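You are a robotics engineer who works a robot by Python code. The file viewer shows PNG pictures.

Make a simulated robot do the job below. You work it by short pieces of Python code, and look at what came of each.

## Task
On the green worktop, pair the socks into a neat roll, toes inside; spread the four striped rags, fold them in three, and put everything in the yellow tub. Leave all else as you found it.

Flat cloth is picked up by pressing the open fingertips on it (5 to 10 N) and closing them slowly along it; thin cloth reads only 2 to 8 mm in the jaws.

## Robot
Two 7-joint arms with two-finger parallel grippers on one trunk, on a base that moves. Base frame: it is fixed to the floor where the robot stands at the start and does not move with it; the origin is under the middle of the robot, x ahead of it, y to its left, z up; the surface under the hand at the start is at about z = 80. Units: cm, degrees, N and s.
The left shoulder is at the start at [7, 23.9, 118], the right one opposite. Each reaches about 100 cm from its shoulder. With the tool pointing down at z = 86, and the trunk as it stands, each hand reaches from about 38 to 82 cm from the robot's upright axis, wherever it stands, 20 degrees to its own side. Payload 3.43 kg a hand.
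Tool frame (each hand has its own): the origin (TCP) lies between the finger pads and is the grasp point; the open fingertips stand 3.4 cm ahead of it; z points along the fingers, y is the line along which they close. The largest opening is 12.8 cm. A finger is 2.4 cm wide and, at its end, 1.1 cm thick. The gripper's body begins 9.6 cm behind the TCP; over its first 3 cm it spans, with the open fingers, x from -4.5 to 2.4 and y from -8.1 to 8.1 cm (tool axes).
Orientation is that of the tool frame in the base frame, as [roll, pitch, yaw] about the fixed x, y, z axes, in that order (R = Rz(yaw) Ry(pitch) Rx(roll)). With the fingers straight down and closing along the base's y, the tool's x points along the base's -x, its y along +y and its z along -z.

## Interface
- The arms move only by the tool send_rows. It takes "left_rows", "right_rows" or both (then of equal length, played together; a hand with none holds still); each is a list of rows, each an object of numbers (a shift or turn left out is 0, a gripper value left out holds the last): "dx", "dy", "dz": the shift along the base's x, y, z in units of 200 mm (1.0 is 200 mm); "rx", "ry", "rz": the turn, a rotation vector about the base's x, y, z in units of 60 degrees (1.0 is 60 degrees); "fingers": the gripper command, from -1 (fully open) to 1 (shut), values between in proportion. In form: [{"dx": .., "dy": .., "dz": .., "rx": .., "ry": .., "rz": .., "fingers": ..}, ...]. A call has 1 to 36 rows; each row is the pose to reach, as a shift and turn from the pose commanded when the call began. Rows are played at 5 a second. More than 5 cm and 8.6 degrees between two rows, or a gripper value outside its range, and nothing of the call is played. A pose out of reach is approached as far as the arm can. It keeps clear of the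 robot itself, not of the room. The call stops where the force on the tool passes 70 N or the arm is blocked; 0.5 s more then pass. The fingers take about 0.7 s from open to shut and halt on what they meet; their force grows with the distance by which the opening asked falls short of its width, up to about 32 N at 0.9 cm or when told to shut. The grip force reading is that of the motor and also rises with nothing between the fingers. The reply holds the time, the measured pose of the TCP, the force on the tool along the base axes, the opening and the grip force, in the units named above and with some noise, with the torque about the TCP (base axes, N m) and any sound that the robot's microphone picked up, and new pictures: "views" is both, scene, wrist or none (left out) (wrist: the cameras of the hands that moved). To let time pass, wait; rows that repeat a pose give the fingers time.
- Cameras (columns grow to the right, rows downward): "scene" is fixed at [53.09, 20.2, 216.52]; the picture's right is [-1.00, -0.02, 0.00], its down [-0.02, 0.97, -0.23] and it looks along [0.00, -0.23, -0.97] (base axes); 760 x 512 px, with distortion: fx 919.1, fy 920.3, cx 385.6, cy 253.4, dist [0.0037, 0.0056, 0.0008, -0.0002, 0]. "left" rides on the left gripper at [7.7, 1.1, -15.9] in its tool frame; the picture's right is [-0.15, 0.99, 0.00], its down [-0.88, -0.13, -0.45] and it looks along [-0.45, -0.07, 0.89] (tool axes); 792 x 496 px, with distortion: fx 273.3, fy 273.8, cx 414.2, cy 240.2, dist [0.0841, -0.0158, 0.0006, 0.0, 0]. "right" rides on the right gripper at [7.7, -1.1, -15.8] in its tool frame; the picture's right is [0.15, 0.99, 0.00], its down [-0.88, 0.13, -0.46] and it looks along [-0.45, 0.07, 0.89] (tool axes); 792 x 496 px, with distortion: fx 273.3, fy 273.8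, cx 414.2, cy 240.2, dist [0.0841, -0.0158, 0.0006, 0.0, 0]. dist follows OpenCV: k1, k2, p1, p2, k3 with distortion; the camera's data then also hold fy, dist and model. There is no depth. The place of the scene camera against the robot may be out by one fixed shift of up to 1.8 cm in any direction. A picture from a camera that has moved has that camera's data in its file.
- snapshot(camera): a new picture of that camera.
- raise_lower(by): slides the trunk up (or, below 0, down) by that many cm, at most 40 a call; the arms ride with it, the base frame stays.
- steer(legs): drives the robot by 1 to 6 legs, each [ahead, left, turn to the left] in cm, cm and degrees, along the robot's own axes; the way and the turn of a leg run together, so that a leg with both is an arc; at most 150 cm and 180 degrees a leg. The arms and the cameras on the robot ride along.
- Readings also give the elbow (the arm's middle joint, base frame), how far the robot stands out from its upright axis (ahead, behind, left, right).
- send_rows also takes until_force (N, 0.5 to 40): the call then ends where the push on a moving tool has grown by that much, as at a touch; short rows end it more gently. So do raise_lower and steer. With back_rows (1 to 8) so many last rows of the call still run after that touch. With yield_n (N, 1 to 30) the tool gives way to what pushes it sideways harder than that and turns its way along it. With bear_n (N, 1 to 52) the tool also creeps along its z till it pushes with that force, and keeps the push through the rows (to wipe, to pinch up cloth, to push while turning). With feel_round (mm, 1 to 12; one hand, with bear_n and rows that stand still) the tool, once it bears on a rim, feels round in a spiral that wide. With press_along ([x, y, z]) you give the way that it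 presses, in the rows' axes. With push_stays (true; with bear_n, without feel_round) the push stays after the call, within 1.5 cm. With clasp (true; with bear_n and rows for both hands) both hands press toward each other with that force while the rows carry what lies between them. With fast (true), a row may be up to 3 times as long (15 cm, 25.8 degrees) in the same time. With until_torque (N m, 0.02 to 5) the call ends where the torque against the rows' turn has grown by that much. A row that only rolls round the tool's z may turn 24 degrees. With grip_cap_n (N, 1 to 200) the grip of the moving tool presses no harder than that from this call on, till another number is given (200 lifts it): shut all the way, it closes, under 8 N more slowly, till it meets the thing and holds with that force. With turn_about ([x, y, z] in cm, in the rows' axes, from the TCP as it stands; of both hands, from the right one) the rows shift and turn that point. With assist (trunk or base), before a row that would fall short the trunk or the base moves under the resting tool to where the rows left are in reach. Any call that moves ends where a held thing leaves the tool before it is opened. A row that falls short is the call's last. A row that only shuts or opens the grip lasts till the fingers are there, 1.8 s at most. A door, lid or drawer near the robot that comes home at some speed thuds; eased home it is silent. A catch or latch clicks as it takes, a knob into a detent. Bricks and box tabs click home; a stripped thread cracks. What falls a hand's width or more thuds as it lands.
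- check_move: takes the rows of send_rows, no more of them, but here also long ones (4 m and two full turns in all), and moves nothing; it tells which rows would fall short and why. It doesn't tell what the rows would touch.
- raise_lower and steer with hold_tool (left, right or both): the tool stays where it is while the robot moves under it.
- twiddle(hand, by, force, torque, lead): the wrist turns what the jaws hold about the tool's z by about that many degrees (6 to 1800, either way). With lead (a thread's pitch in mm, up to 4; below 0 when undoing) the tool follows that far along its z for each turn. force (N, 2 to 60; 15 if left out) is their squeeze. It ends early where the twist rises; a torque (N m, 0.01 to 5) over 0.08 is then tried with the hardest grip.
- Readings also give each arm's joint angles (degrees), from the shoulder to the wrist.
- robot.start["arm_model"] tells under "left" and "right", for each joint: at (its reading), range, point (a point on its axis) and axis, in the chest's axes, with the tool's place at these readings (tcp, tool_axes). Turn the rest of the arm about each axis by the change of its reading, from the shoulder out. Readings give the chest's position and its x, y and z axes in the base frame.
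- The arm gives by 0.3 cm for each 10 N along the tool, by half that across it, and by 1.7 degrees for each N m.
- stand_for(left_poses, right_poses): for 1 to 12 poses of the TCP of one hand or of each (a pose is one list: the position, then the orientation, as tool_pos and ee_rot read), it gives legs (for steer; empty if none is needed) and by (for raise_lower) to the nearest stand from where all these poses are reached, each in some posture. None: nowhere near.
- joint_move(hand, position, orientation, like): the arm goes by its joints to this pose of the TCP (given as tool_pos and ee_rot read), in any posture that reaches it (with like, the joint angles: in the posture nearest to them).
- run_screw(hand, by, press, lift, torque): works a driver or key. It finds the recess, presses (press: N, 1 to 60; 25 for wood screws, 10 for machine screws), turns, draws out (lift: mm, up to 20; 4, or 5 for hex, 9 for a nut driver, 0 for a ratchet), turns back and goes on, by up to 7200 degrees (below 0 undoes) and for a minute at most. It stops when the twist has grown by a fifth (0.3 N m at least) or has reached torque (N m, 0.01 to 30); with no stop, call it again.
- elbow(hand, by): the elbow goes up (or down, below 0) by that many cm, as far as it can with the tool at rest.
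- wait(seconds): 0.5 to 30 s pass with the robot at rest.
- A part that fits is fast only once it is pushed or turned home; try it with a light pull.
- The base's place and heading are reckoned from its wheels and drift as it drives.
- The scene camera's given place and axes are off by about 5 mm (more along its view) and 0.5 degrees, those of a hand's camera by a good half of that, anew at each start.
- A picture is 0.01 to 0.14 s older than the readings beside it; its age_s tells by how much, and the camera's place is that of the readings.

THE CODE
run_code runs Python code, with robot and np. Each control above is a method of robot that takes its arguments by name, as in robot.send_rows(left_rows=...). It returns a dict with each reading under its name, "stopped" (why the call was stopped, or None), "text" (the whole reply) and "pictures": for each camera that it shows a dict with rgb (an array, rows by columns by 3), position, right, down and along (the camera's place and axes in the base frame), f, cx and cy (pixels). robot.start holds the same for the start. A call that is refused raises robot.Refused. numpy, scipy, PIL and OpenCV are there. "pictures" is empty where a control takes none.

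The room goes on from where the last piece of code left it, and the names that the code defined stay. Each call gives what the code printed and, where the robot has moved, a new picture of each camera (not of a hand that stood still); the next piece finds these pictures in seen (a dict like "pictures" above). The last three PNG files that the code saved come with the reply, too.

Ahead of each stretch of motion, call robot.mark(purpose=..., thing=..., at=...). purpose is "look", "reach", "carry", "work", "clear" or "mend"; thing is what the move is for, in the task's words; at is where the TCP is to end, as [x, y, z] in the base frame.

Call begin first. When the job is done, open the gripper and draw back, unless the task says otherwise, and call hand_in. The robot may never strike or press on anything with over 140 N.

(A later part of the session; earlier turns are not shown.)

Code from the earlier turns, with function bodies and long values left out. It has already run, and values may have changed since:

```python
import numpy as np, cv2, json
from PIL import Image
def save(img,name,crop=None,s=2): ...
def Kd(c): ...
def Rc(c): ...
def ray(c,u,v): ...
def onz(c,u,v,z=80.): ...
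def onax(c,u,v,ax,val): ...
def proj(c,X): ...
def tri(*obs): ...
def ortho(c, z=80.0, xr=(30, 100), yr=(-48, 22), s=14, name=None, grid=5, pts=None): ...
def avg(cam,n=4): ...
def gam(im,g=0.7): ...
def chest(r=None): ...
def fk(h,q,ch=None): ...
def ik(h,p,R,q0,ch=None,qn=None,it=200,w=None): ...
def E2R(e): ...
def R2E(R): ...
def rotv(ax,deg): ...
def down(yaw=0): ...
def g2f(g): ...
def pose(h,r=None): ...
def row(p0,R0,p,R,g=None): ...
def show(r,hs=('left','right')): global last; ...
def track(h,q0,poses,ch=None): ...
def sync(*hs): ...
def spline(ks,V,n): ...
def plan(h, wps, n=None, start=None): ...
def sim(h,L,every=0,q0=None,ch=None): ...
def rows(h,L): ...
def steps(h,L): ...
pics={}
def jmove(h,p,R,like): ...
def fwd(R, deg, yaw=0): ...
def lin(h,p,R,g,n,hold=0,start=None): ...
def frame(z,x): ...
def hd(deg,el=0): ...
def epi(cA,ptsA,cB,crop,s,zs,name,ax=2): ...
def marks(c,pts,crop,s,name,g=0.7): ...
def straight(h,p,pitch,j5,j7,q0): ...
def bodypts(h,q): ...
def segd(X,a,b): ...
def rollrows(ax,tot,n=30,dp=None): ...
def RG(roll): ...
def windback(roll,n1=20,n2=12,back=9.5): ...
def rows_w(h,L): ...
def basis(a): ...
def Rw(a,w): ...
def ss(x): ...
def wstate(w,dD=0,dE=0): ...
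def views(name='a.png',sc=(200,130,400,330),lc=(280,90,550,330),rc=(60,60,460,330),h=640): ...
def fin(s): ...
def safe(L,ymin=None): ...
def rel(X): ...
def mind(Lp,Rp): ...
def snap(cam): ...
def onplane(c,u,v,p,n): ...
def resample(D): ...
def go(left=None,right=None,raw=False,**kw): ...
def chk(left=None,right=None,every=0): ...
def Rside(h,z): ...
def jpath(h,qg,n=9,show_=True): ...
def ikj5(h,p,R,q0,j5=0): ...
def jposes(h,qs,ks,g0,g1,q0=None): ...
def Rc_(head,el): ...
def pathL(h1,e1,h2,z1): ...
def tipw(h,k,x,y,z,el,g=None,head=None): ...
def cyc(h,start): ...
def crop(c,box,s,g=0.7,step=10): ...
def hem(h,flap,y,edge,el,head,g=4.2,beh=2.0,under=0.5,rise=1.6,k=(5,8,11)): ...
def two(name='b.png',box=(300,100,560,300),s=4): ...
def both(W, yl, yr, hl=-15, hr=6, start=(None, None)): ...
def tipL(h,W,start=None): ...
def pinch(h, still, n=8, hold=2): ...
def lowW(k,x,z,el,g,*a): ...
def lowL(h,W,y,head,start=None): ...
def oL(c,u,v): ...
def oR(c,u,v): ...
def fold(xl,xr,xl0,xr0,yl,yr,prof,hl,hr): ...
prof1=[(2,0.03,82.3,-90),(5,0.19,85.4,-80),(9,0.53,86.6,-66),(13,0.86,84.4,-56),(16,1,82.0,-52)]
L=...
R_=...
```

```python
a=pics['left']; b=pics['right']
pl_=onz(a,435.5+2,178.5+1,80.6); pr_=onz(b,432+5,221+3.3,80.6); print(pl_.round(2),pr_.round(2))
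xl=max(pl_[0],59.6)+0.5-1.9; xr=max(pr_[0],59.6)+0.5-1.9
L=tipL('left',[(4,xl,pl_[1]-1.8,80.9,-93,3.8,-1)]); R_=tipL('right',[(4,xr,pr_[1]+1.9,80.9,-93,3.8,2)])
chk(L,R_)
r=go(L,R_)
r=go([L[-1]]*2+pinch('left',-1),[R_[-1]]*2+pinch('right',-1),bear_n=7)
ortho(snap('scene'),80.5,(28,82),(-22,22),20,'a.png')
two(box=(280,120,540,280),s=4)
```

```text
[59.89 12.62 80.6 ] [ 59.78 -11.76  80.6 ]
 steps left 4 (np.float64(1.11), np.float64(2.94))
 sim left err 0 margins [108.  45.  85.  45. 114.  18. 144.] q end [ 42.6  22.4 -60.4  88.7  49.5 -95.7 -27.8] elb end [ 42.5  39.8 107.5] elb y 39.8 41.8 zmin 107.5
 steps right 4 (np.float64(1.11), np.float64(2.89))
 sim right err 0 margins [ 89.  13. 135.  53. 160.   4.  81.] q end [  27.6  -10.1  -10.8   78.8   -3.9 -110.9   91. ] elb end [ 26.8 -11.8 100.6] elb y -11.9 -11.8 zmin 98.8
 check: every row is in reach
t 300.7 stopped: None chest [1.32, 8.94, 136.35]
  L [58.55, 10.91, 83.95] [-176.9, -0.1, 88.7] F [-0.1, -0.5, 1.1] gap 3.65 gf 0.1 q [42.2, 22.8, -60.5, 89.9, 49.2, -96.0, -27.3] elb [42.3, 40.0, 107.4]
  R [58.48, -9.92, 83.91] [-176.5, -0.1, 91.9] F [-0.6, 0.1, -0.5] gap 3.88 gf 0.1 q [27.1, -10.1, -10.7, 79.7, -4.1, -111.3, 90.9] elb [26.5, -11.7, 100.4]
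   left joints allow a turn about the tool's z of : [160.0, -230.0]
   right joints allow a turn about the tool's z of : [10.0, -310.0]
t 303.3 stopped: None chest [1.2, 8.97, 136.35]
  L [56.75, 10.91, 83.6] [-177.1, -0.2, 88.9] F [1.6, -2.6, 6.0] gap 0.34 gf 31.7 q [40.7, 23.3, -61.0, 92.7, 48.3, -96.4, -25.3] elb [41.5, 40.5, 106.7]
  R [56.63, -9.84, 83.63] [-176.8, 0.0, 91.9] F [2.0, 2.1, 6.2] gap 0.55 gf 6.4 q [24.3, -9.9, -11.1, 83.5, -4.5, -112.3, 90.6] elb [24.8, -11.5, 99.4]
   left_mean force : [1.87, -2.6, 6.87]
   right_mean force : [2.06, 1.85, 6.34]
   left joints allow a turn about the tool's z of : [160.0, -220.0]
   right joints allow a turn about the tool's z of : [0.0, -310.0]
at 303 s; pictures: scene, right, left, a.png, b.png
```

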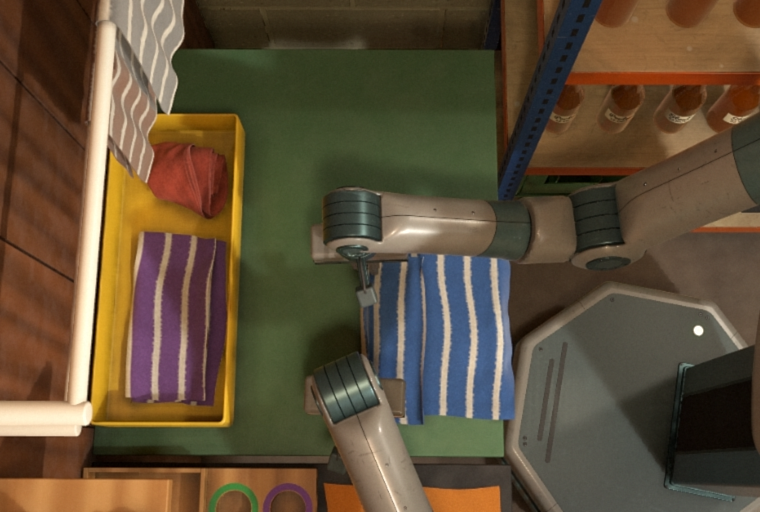

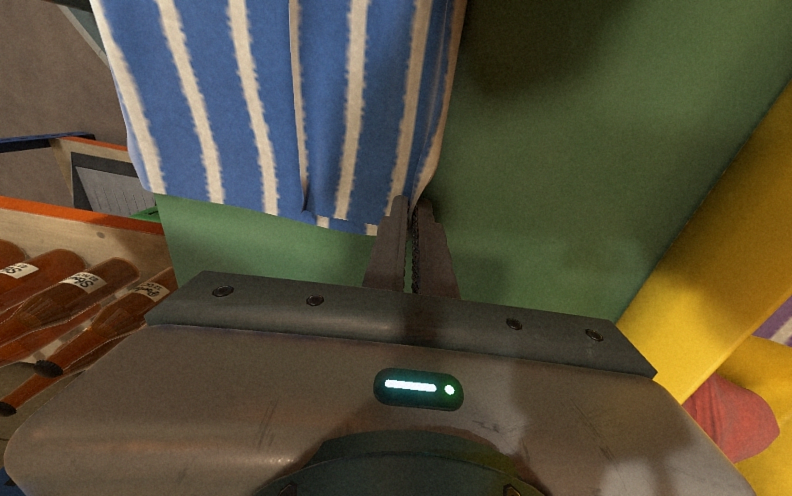

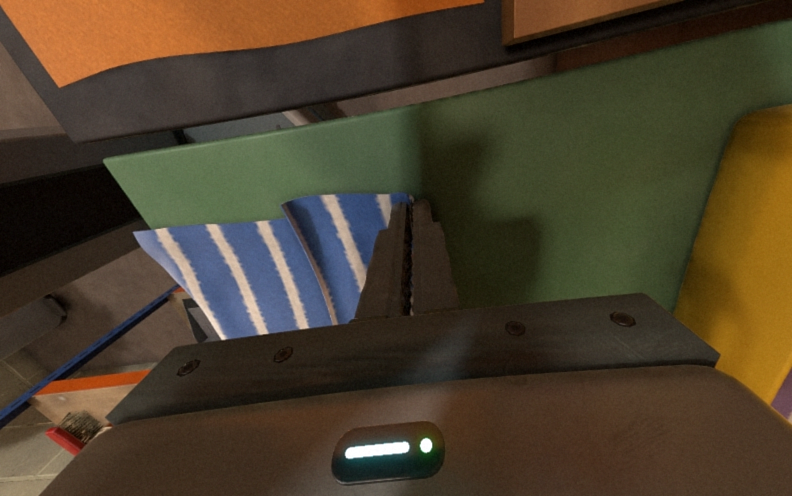

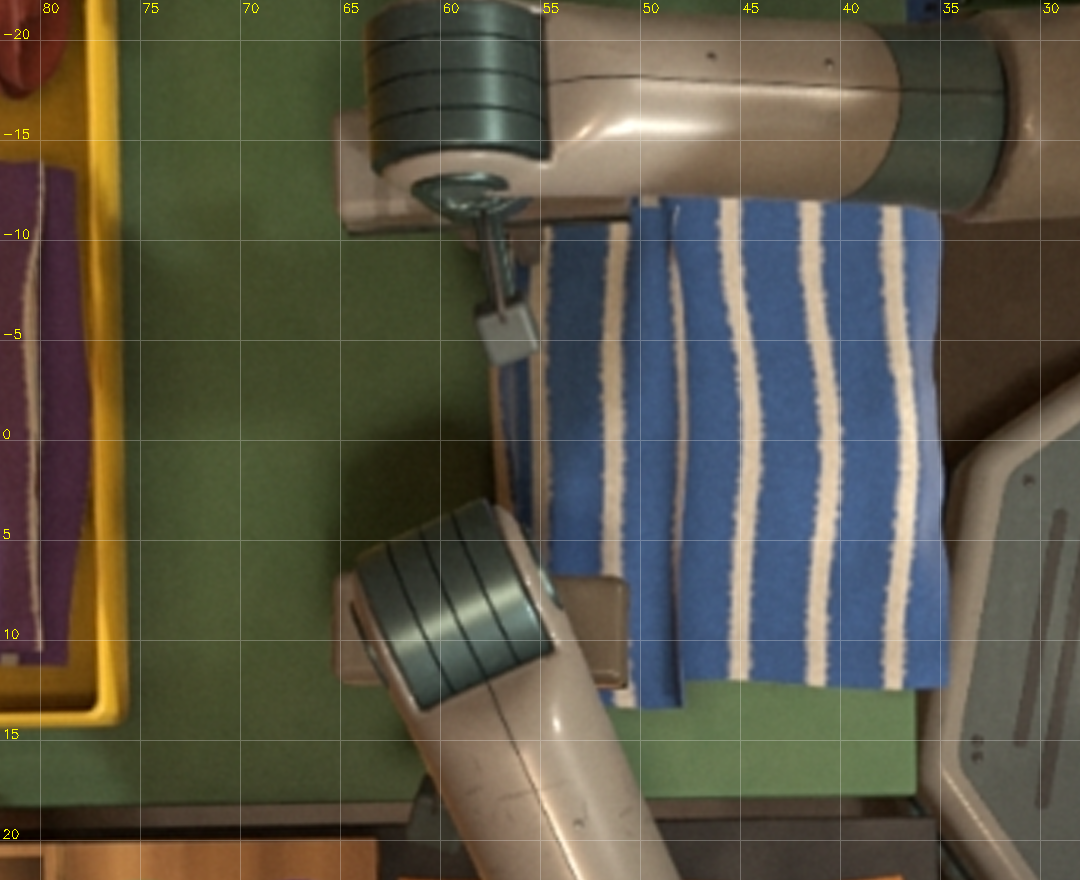

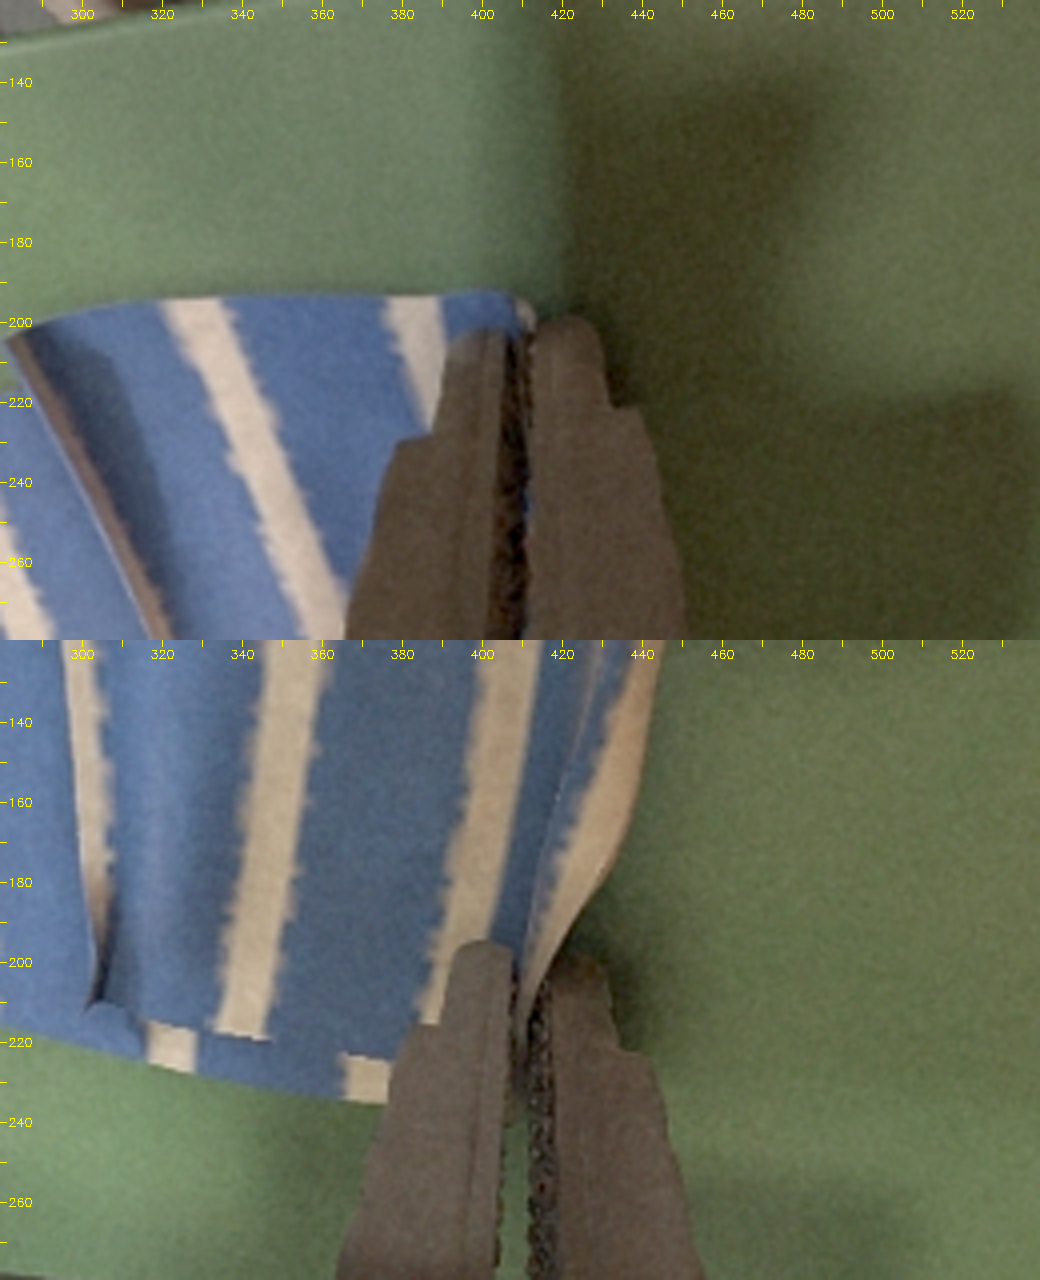

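```python
prof2=[(2,0.025,82.3,-88),(5,0.175,85.5,-74),(9,0.51,87,-58),(13,0.83,85,-44),(17,1,82.4,-35)]
L,R_=fold(36.6,36.5,56.6,56.5,10.7,-10.05,prof2,(-1,-6),(2,3))
chk(L,R_); ok=safe(R_)
if ok>1.5:
    robot.mark(purpose='work',thing='blue striped rag',at=L[-1][0].round(1).tolist())
    r=go(L,R_)
    ortho(snap('scene'),81,(24,62),(-22,22),22,'a.png')
    two(box=(280,80,560,300),s=4)
```

```text
steps left 17 (np.float64(2.03), np.float64(5.09))
 sim left err 0 margins [ 86.  47.  44.  12. 117.   7. 148.] q end [  19.7   25.5 -102.8  123.5  -40.8 -106.5    6.3] elb end [27.1 44.4 98.5] elb y 40.8 44.6 zmin 98.5
 steps right 17 (np.float64(2.03), np.float64(5.05))
 sim right err 0 margins [ 30.  13. 130.  10. 155.   3.  77.] q end [-35.6   5.4 -16.1 127.8  -8.9 -37.4  94.7] elb end [-19.1 -14.9  99.8] elb y -14.9 -11.6 zmin 93.6
 check: every row is in reach
 shelf clearance 13.2 elbow end [-19.1 -14.9  99.8]
t 307.3 stopped: None chest [0.84, 8.97, 136.39]
  L [33.65, 10.99, 84.15] [125.4, -0.2, 84.0] F [-0.1, -0.5, 0.2] gap 0.34 gf 32.0 q [10.6, 26.5, -92.4, 123.4, -45.5, -99.9, -1.2] elb [21.8, 46.0, 97.3]
  R [33.52, -10.29, 84.04] [125.2, 0.4, 92.9] F [0.9, 2.3, -0.7] gap 0.27 gf 32.1 q [-35.6, 6.6, -17.2, 127.6, -11.4, -37.1, 97.6] elb [-19.2, -15.8, 99.9]
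   left joints allow a turn about the tool's z of : [190.0, -210.0]
   right joints allow a turn about the tool's z of : [50.0, -360.0]
at 307 s; pictures: scene, right, left, a.png, b.png
```

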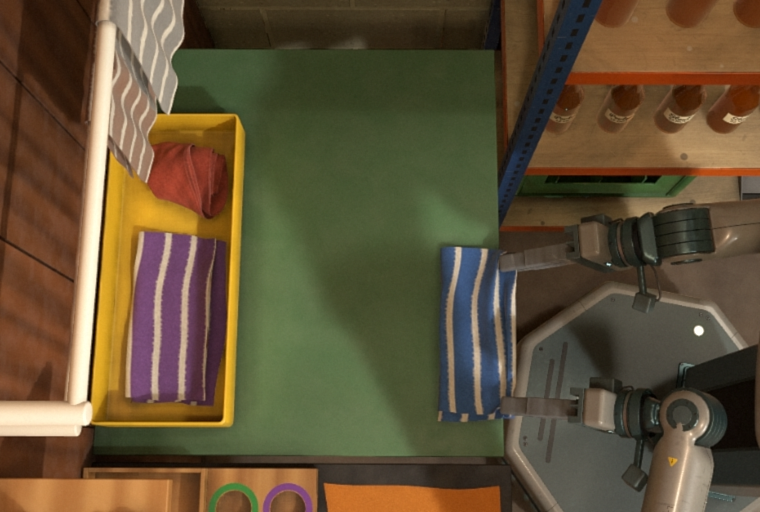

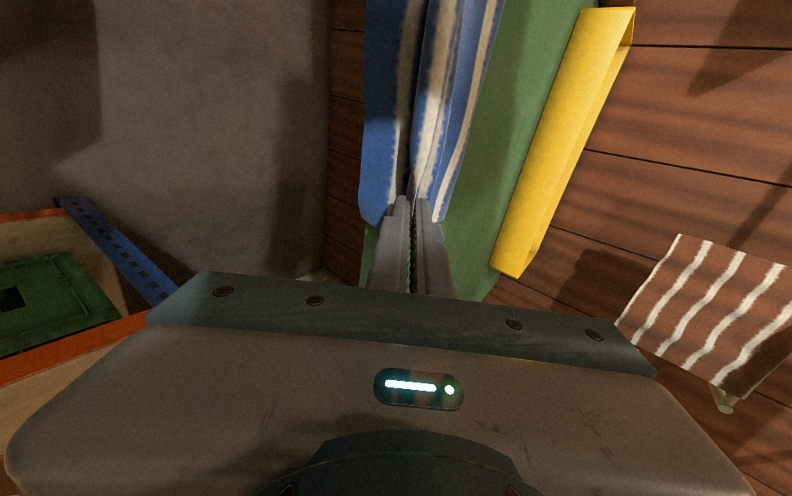

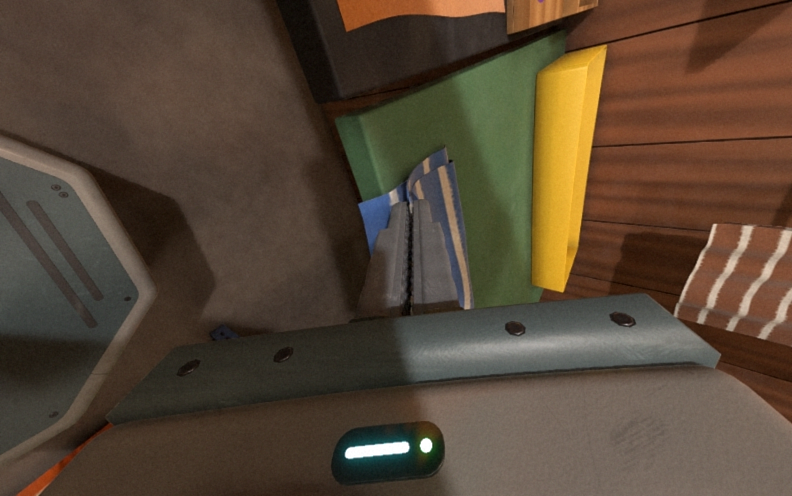

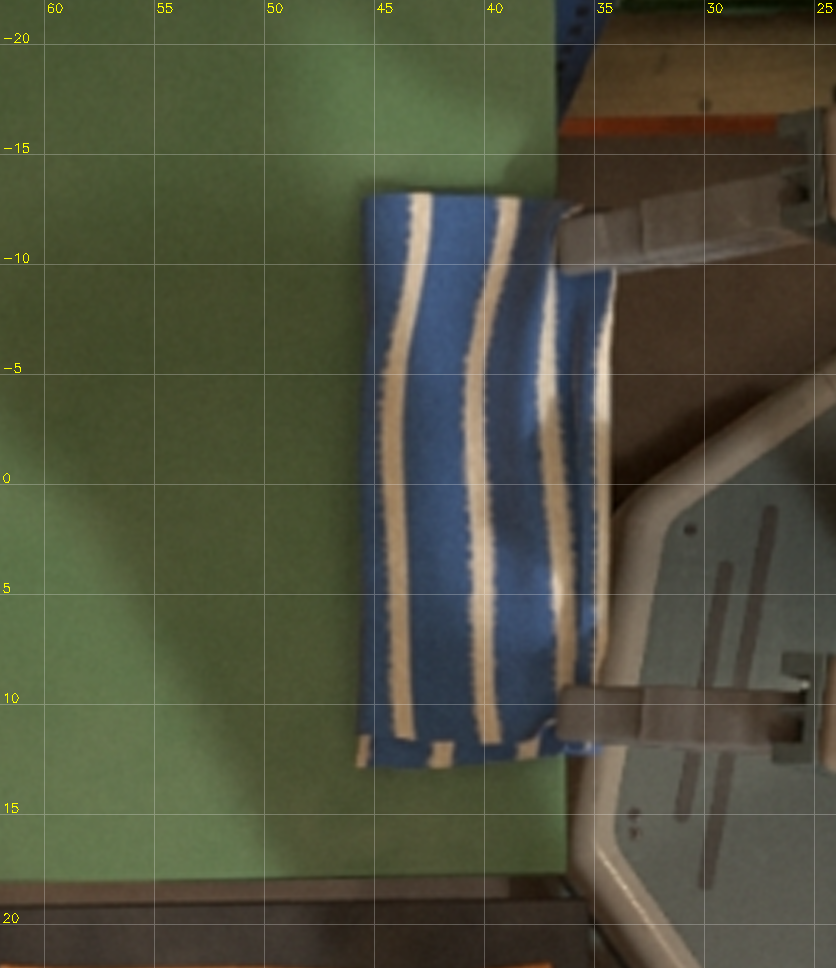

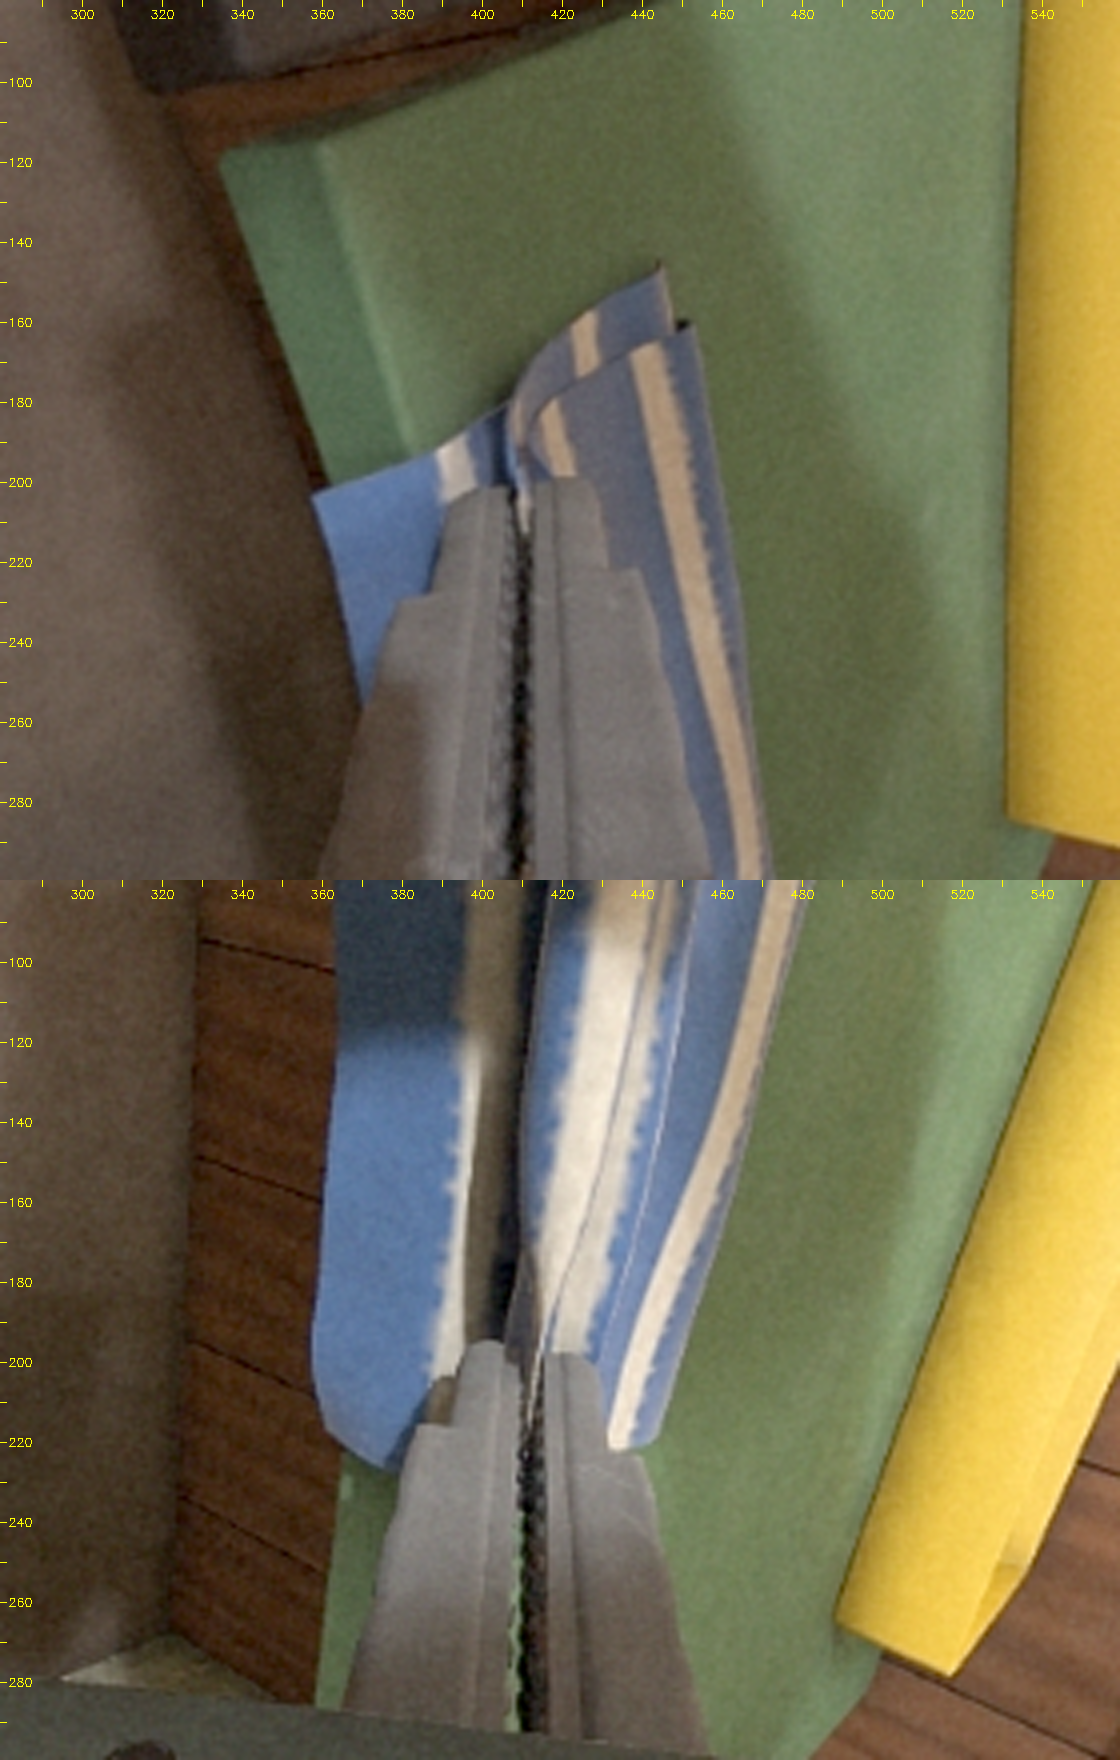

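```python
W=[lowW(2,36.4,82.2,-35,3.0,-6,3),lowW(5,32.3,82.0,-30,5.5,-6,3),lowW(9,31.9,77.2,-25,7.2,-6,3)]
L,R_=both(W,10.4,-10.2)
chk(L,R_); ok=safe(R_)
a=pics['left']; b=pics['right']
if ok>1.5:
    robot.mark(purpose='reach',thing='folded blue rag',at=[32.8,10.8,81.5])
    r=go(L,R_)
    ortho(snap('scene'),81,(24,62),(-22,22),22,'a.png')
    two(box=(280,80,560,300),s=4)
```

```text
steps left 9 (np.float64(1.78), np.float64(2.09))
 sim left err 0.01 margins [ 73.  47.  49.  19. 104.  12. 165.] q end [  7.4  24.4 -98.  113.  -59.9 -99.3   6.8] elb end [18.8 45.  96.4] elb y 45.0 45.9 zmin 96.4
 steps right 9 (np.float64(1.78), np.float64(2.09))
 sim right err 0.01 margins [ 24.  29. 130.  14. 150.  74.  72.] q end [-41.5   5.7 -14.  118.9 -14.1 -12.8  99.7] elb end [-23.  -14.7 102.3] elb y -16.2 -14.7 zmin 99.1
 check: every row is in reach
 shelf clearance 13.1 elbow end [-23.  -14.7 102.3]
t 310.6 stopped: None chest [0.78, 8.96, 136.34]
  L [30.23, 10.77, 81.72] [115.3, 0.0, 84.2] F [-0.1, 0.0, 0.7] gap 7.28 gf 0.0 q [2.3, 24.7, -92.2, 113.0, -63.1, -95.0, 4.3] elb [15.9, 45.7, 96.1]
  R [30.22, -10.49, 81.54] [115.3, 0.1, 92.9] F [0.4, 2.5, -1.7] gap 7.3 gf 0.0 q [-42.1, 5.4, -13.5, 118.8, -13.5, -12.2, 98.8] elb [-23.0, -14.5, 102.5]
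   left joints allow a turn about the tool's z of : [190.0, -180.0]
   right joints allow a turn about the tool's z of : [130.0, -360.0]
at 311 s; pictures: scene, right, left, a.png, b.png
```

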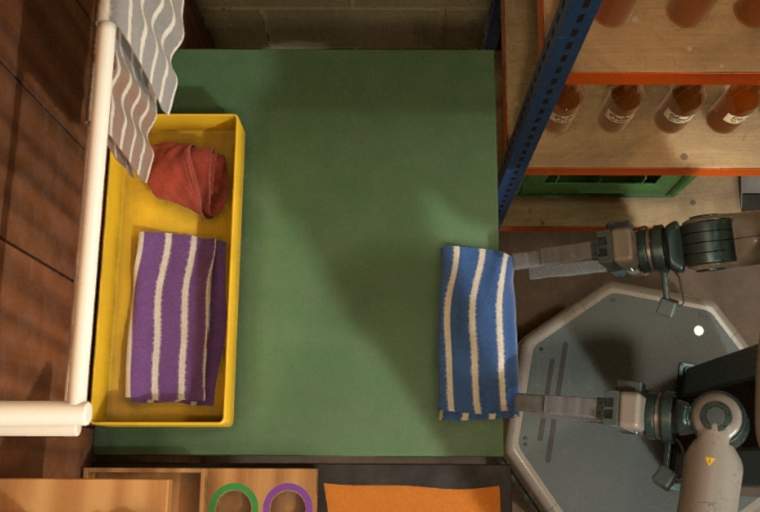

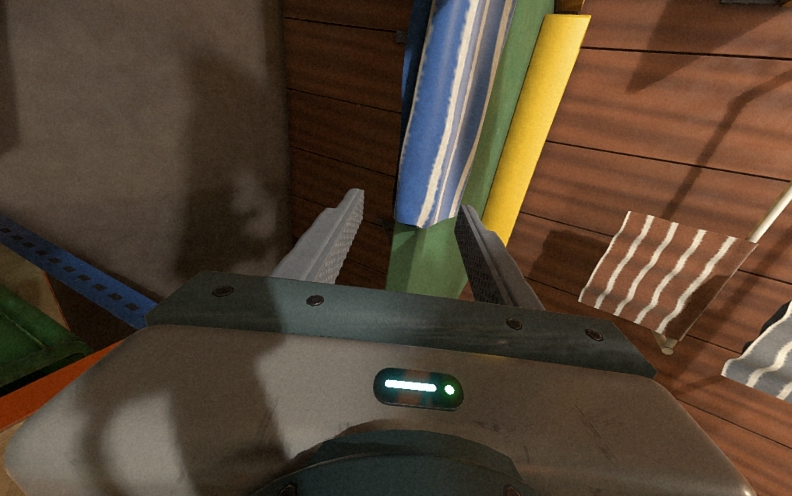

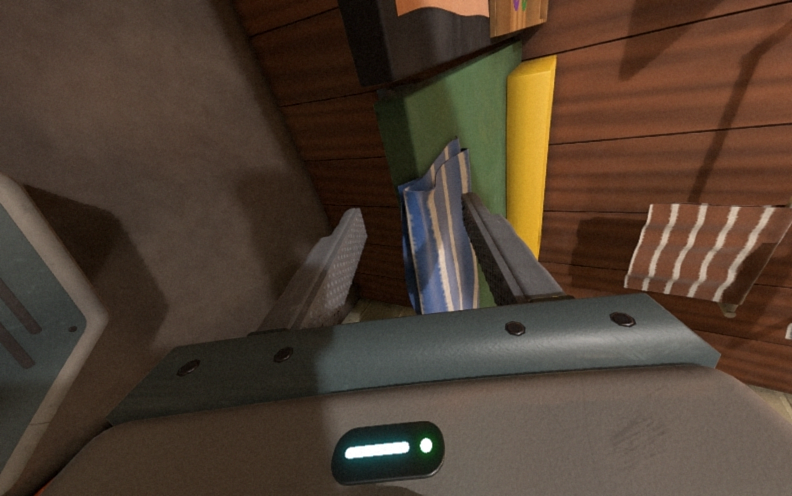

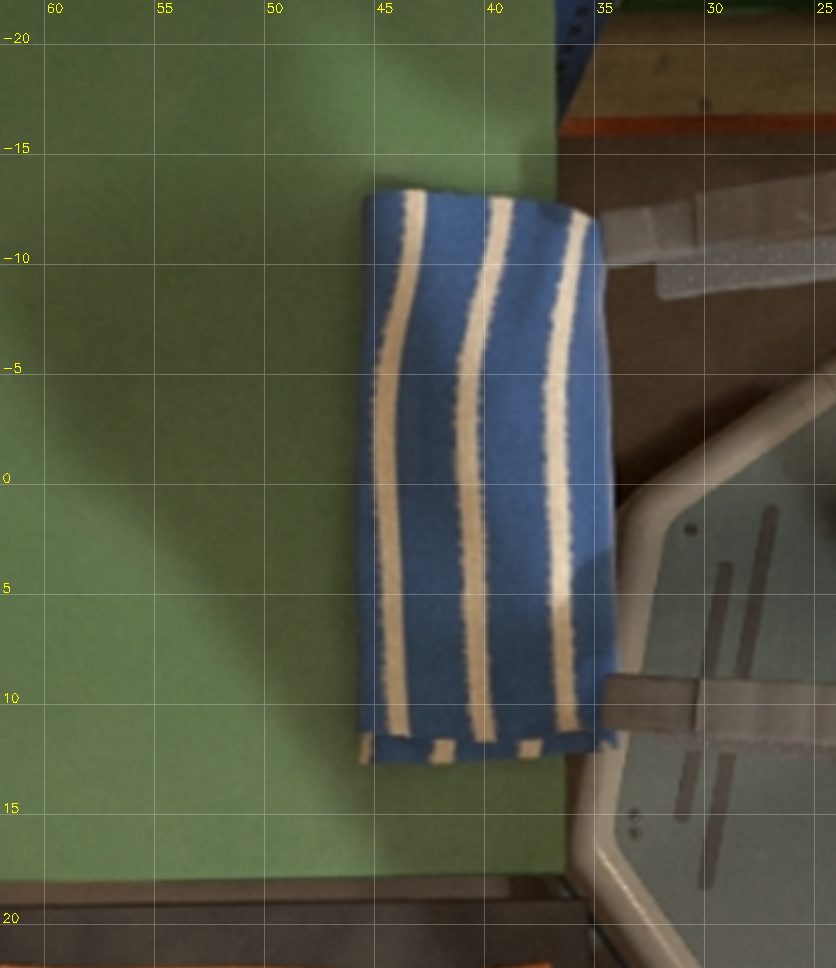

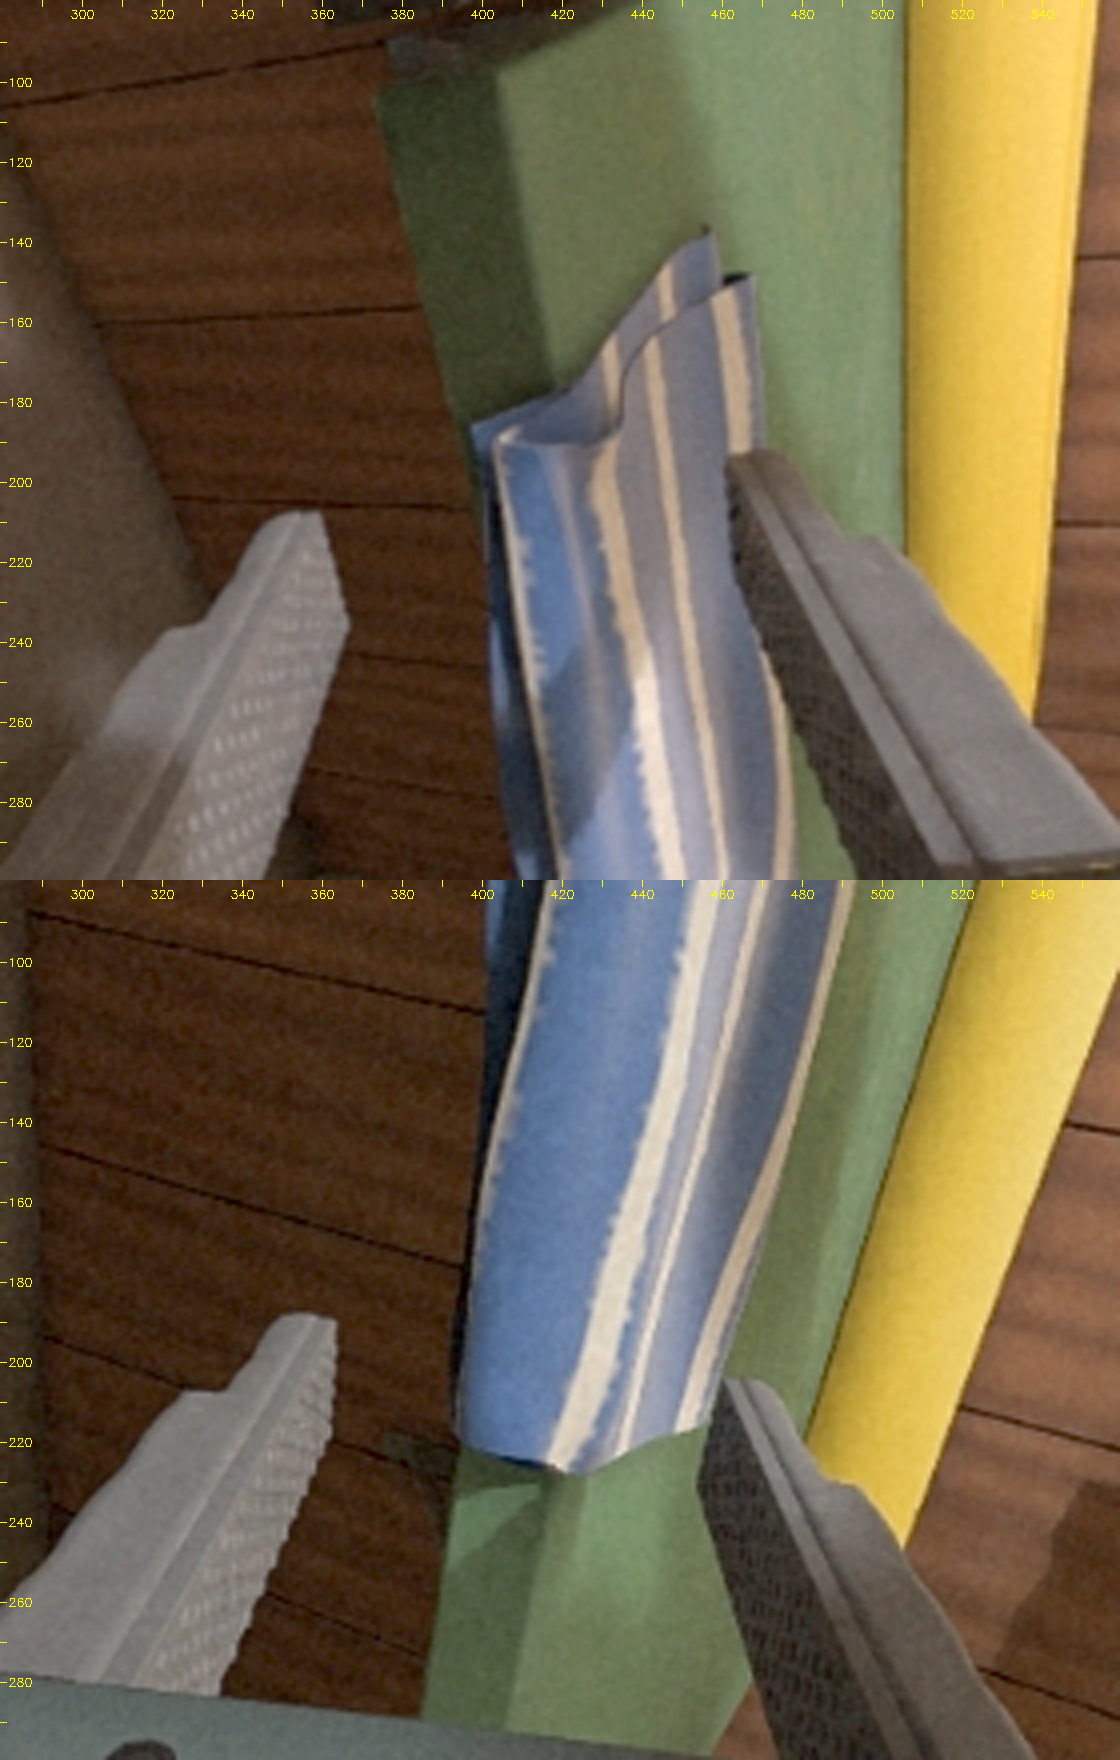

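```python
a2=pics['left']; b2=pics['right']
print('L bottom corner',tri(oL(a,357.5,203),oL(a2,397.5,185.5)))
for y in(11.8,12.2): print('L top',onax(a2,403+2,189+1,1,y).round(2))
for y in(-11.0,-11.5,-12): print('R top',onax(b2,395+5,220+3.3,1,y).round(2), proj(snap('scene'),np.array([onax(b2,400,223.3,1,y)])).round(1))
Image.fromarray(crop(snap('scene'),(480,235,540,295),10)).save('a.png')
```

```text
L bottom corner (array([34.56, 12.37, 78.84]), [0.02, 0.02])
L top [35.11 11.8  78.93]
L top [34.23 12.2  79.45]
R top [ 32.52 -11.    79.3 ] [[524.6 264.7]]
R top [ 33.69 -11.5   78.77] [[516.4 262.1]]
R top [ 34.87 -12.    78.23] [[508.3 259.6]]
at 311 s; pictures: a.png
```

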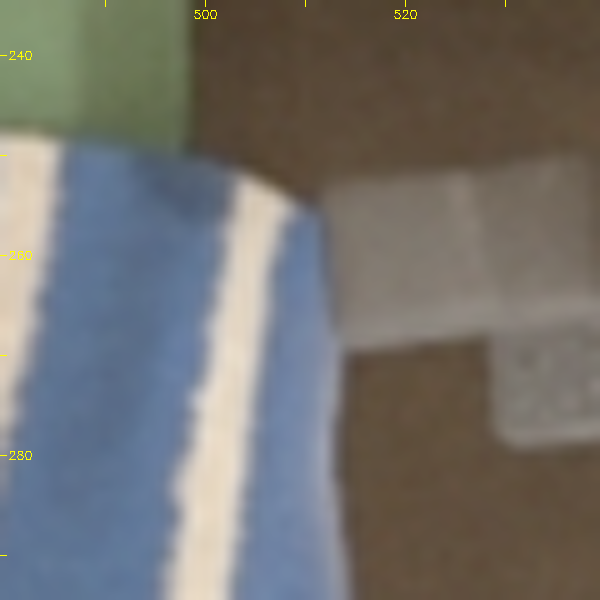

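```python
L=lowL('left',[(3,35.6,77.6,-23,6.8),(5,35.6,78.4,-22,6.1),(8,35.1,79.35,-20,5.0),(11,35.7,79.9,-20,4.0)],10.3,-6)
R_=lowL('right',[(3,35.7,77.1,-23,7.2),(5,35.6,78.0,-22,6.4),(8,34.95,79.25,-20,5.0),(11,35.7,79.9,-20,4.0)],-10.2,3)
chk(L,R_); ok=safe(R_)
if ok>1.5:
    r=go(L,R_)
    two(box=(320,120,500,280),s=5)
```

```text
steps left 11 (np.float64(1.58), np.float64(0.84))
 sim left err 0.01 margins [ 70.  48.  55.  31.  98.  21. 167.] q end [  4.9  25.1 -91.6 111.6 -65.2 -93.7   5.2] elb end [17.5 45.7 96.4] elb y 45.7 45.8 zmin 96.3
 steps right 11 (np.float64(1.66), np.float64(0.84))
 sim right err 0.01 margins [ 26.  28. 133.  26. 150. 102.  73.] q end [-38.5   4.7 -13.6 116.8 -13.5  -8.8  99. ] elb end [-21.2 -14.3 100.8] elb y -14.7 -14.2 zmin 100.1
 check: every row is in reach
 shelf clearance 13.2 elbow end [-21.2 -14.3 100.8]
t 313.4 stopped: None chest [0.81, 8.96, 136.38]
  L [33.15, 10.72, 82.74] [110.3, -0.2, 84.2] F [-0.1, 0.0, 0.6] gap 3.88 gf 0.1 q [4.6, 25.0, -91.9, 111.5, -65.5, -94.3, 5.2] elb [17.6, 45.7, 96.3]
  R [33.08, -10.5, 82.56] [110.4, 0.3, 92.8] F [1.3, 2.7, -1.7] gap 3.95 gf 0.0 q [-39.1, 4.4, -13.1, 116.6, -13.1, -8.0, 98.0] elb [-21.1, -14.0, 101.2]
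   left joints allow a turn about the tool's z of : [190.0, -170.0]
   right joints allow a turn about the tool's z of : [150.0, -360.0]
at 313 s; pictures: scene, right, left, b.png
```

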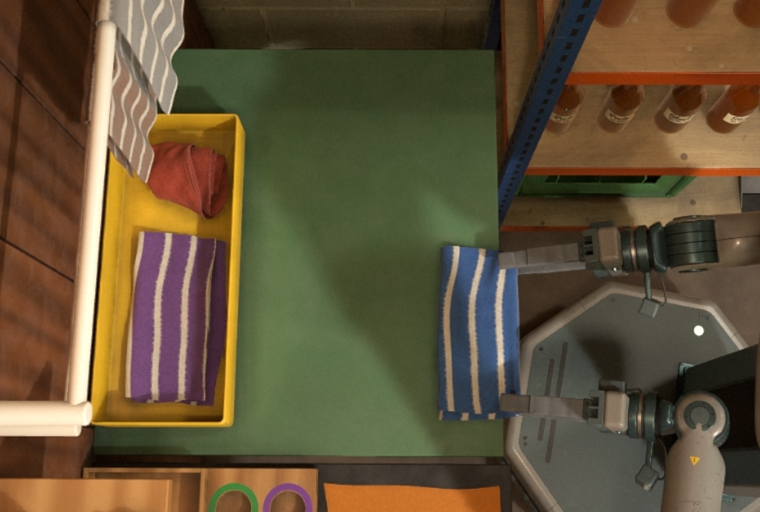

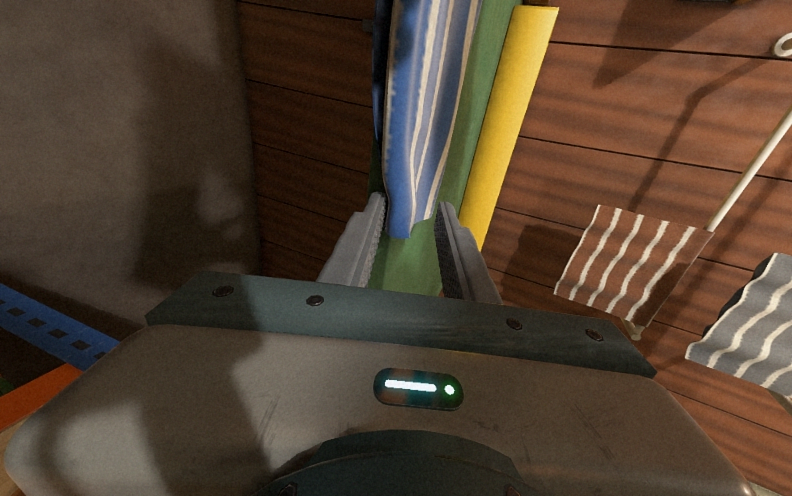

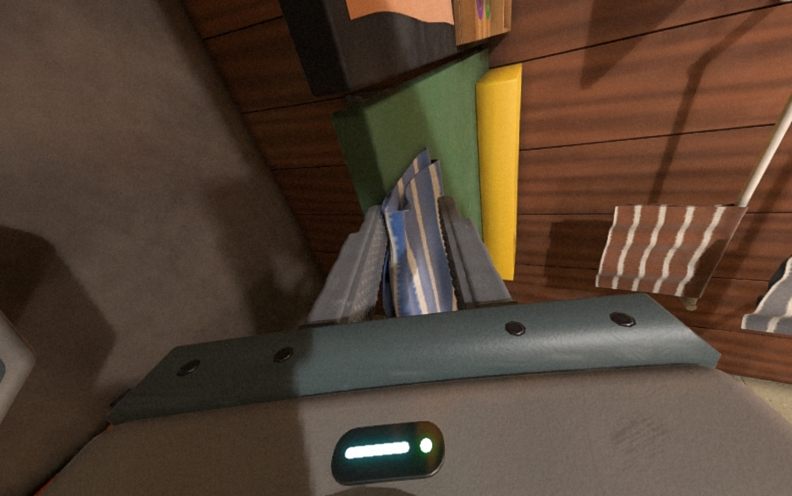

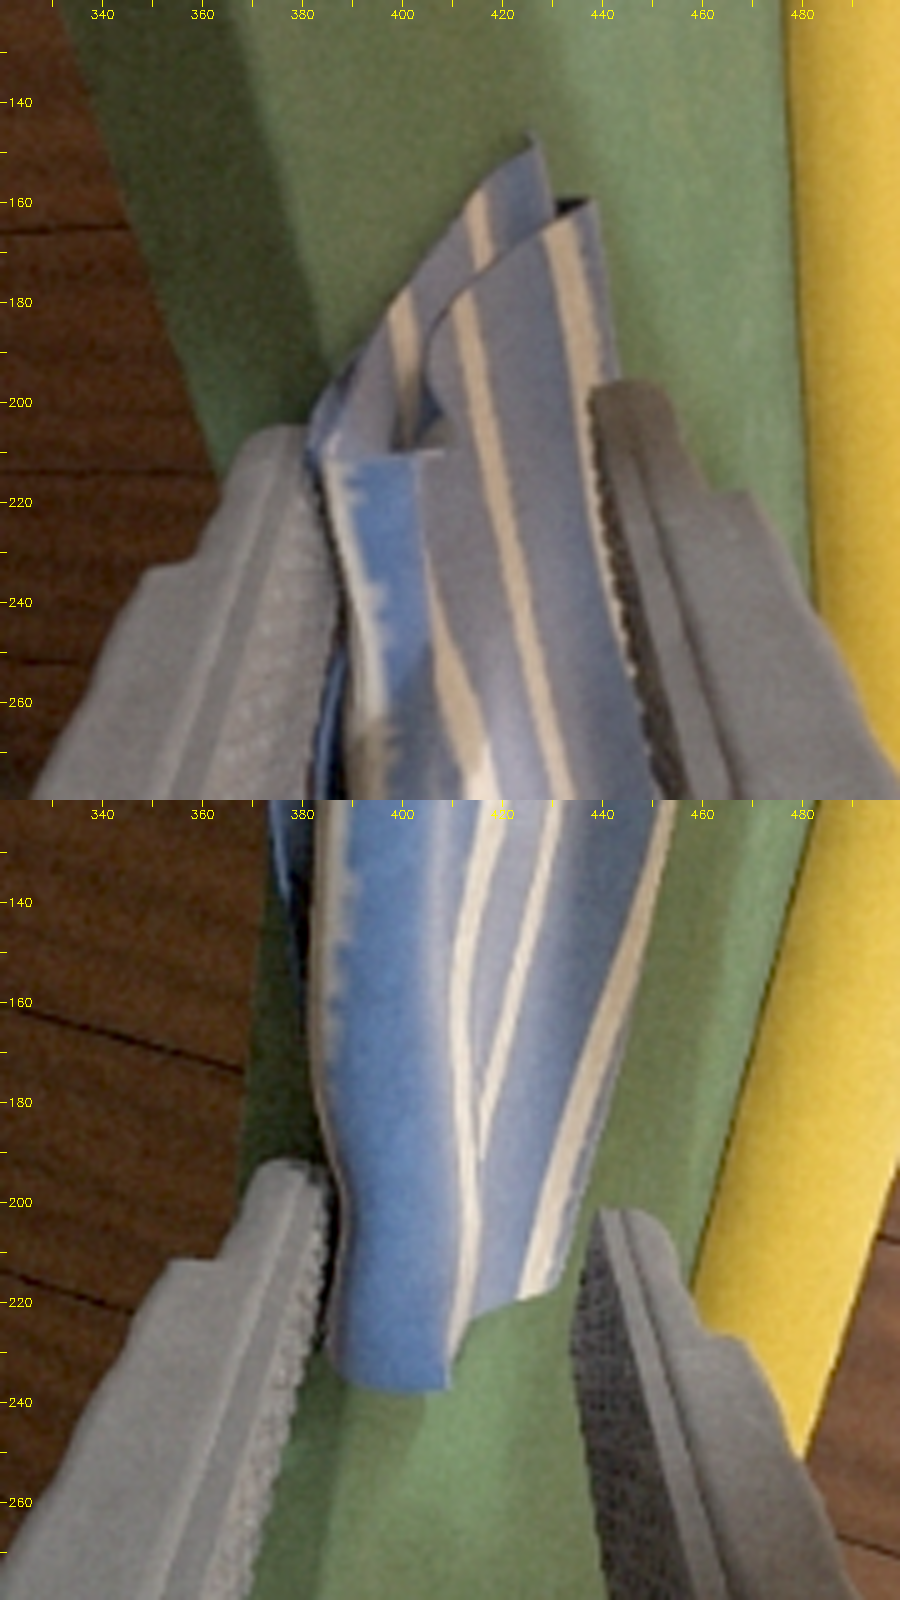

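```python
CL=lowL('left',[(2,35.9,80.3,-20,2.4),(6,36.0,80.5,-20,0)],10.3,-6); CL+=[CL[-1]]*2
CR=lowL('right',[(2,35.9,80.3,-20,2.4),(6,36.0,80.5,-20,0)],-10.2,3); CR+=[CR[-1]]*2
r=go(CL,CR)
two(box=(320,120,500,280),s=5)
```

```text
t 315.1 stopped: None chest [0.79, 8.96, 136.38]
  L [32.77, 10.68, 81.42] [110.3, -0.2, 84.2] F [-0.1, 0.0, 1.5] gap 0.68 gf 12.5 q [4.0, 24.6, -91.9, 109.0, -66.0, -93.5, 7.2] elb [17.2, 45.4, 96.2]
  R [32.7, -10.5, 81.31] [110.4, 0.3, 92.8] F [0.8, 2.5, -0.8] gap 0.74 gf 12.3 q [-39.1, 4.0, -12.7, 114.3, -13.0, -5.8, 97.8] elb [-21.1, -13.8, 101.2]
   left_mean force : [-0.15, 0.06, 1.18]
   right_mean force : [0.64, 2.47, -0.92]
   left joints allow a turn about the tool's z of : [190.0, -170.0]
   right joints allow a turn about the tool's z of : [160.0, -360.0]
at 315 s; pictures: scene, right, left, b.png
```

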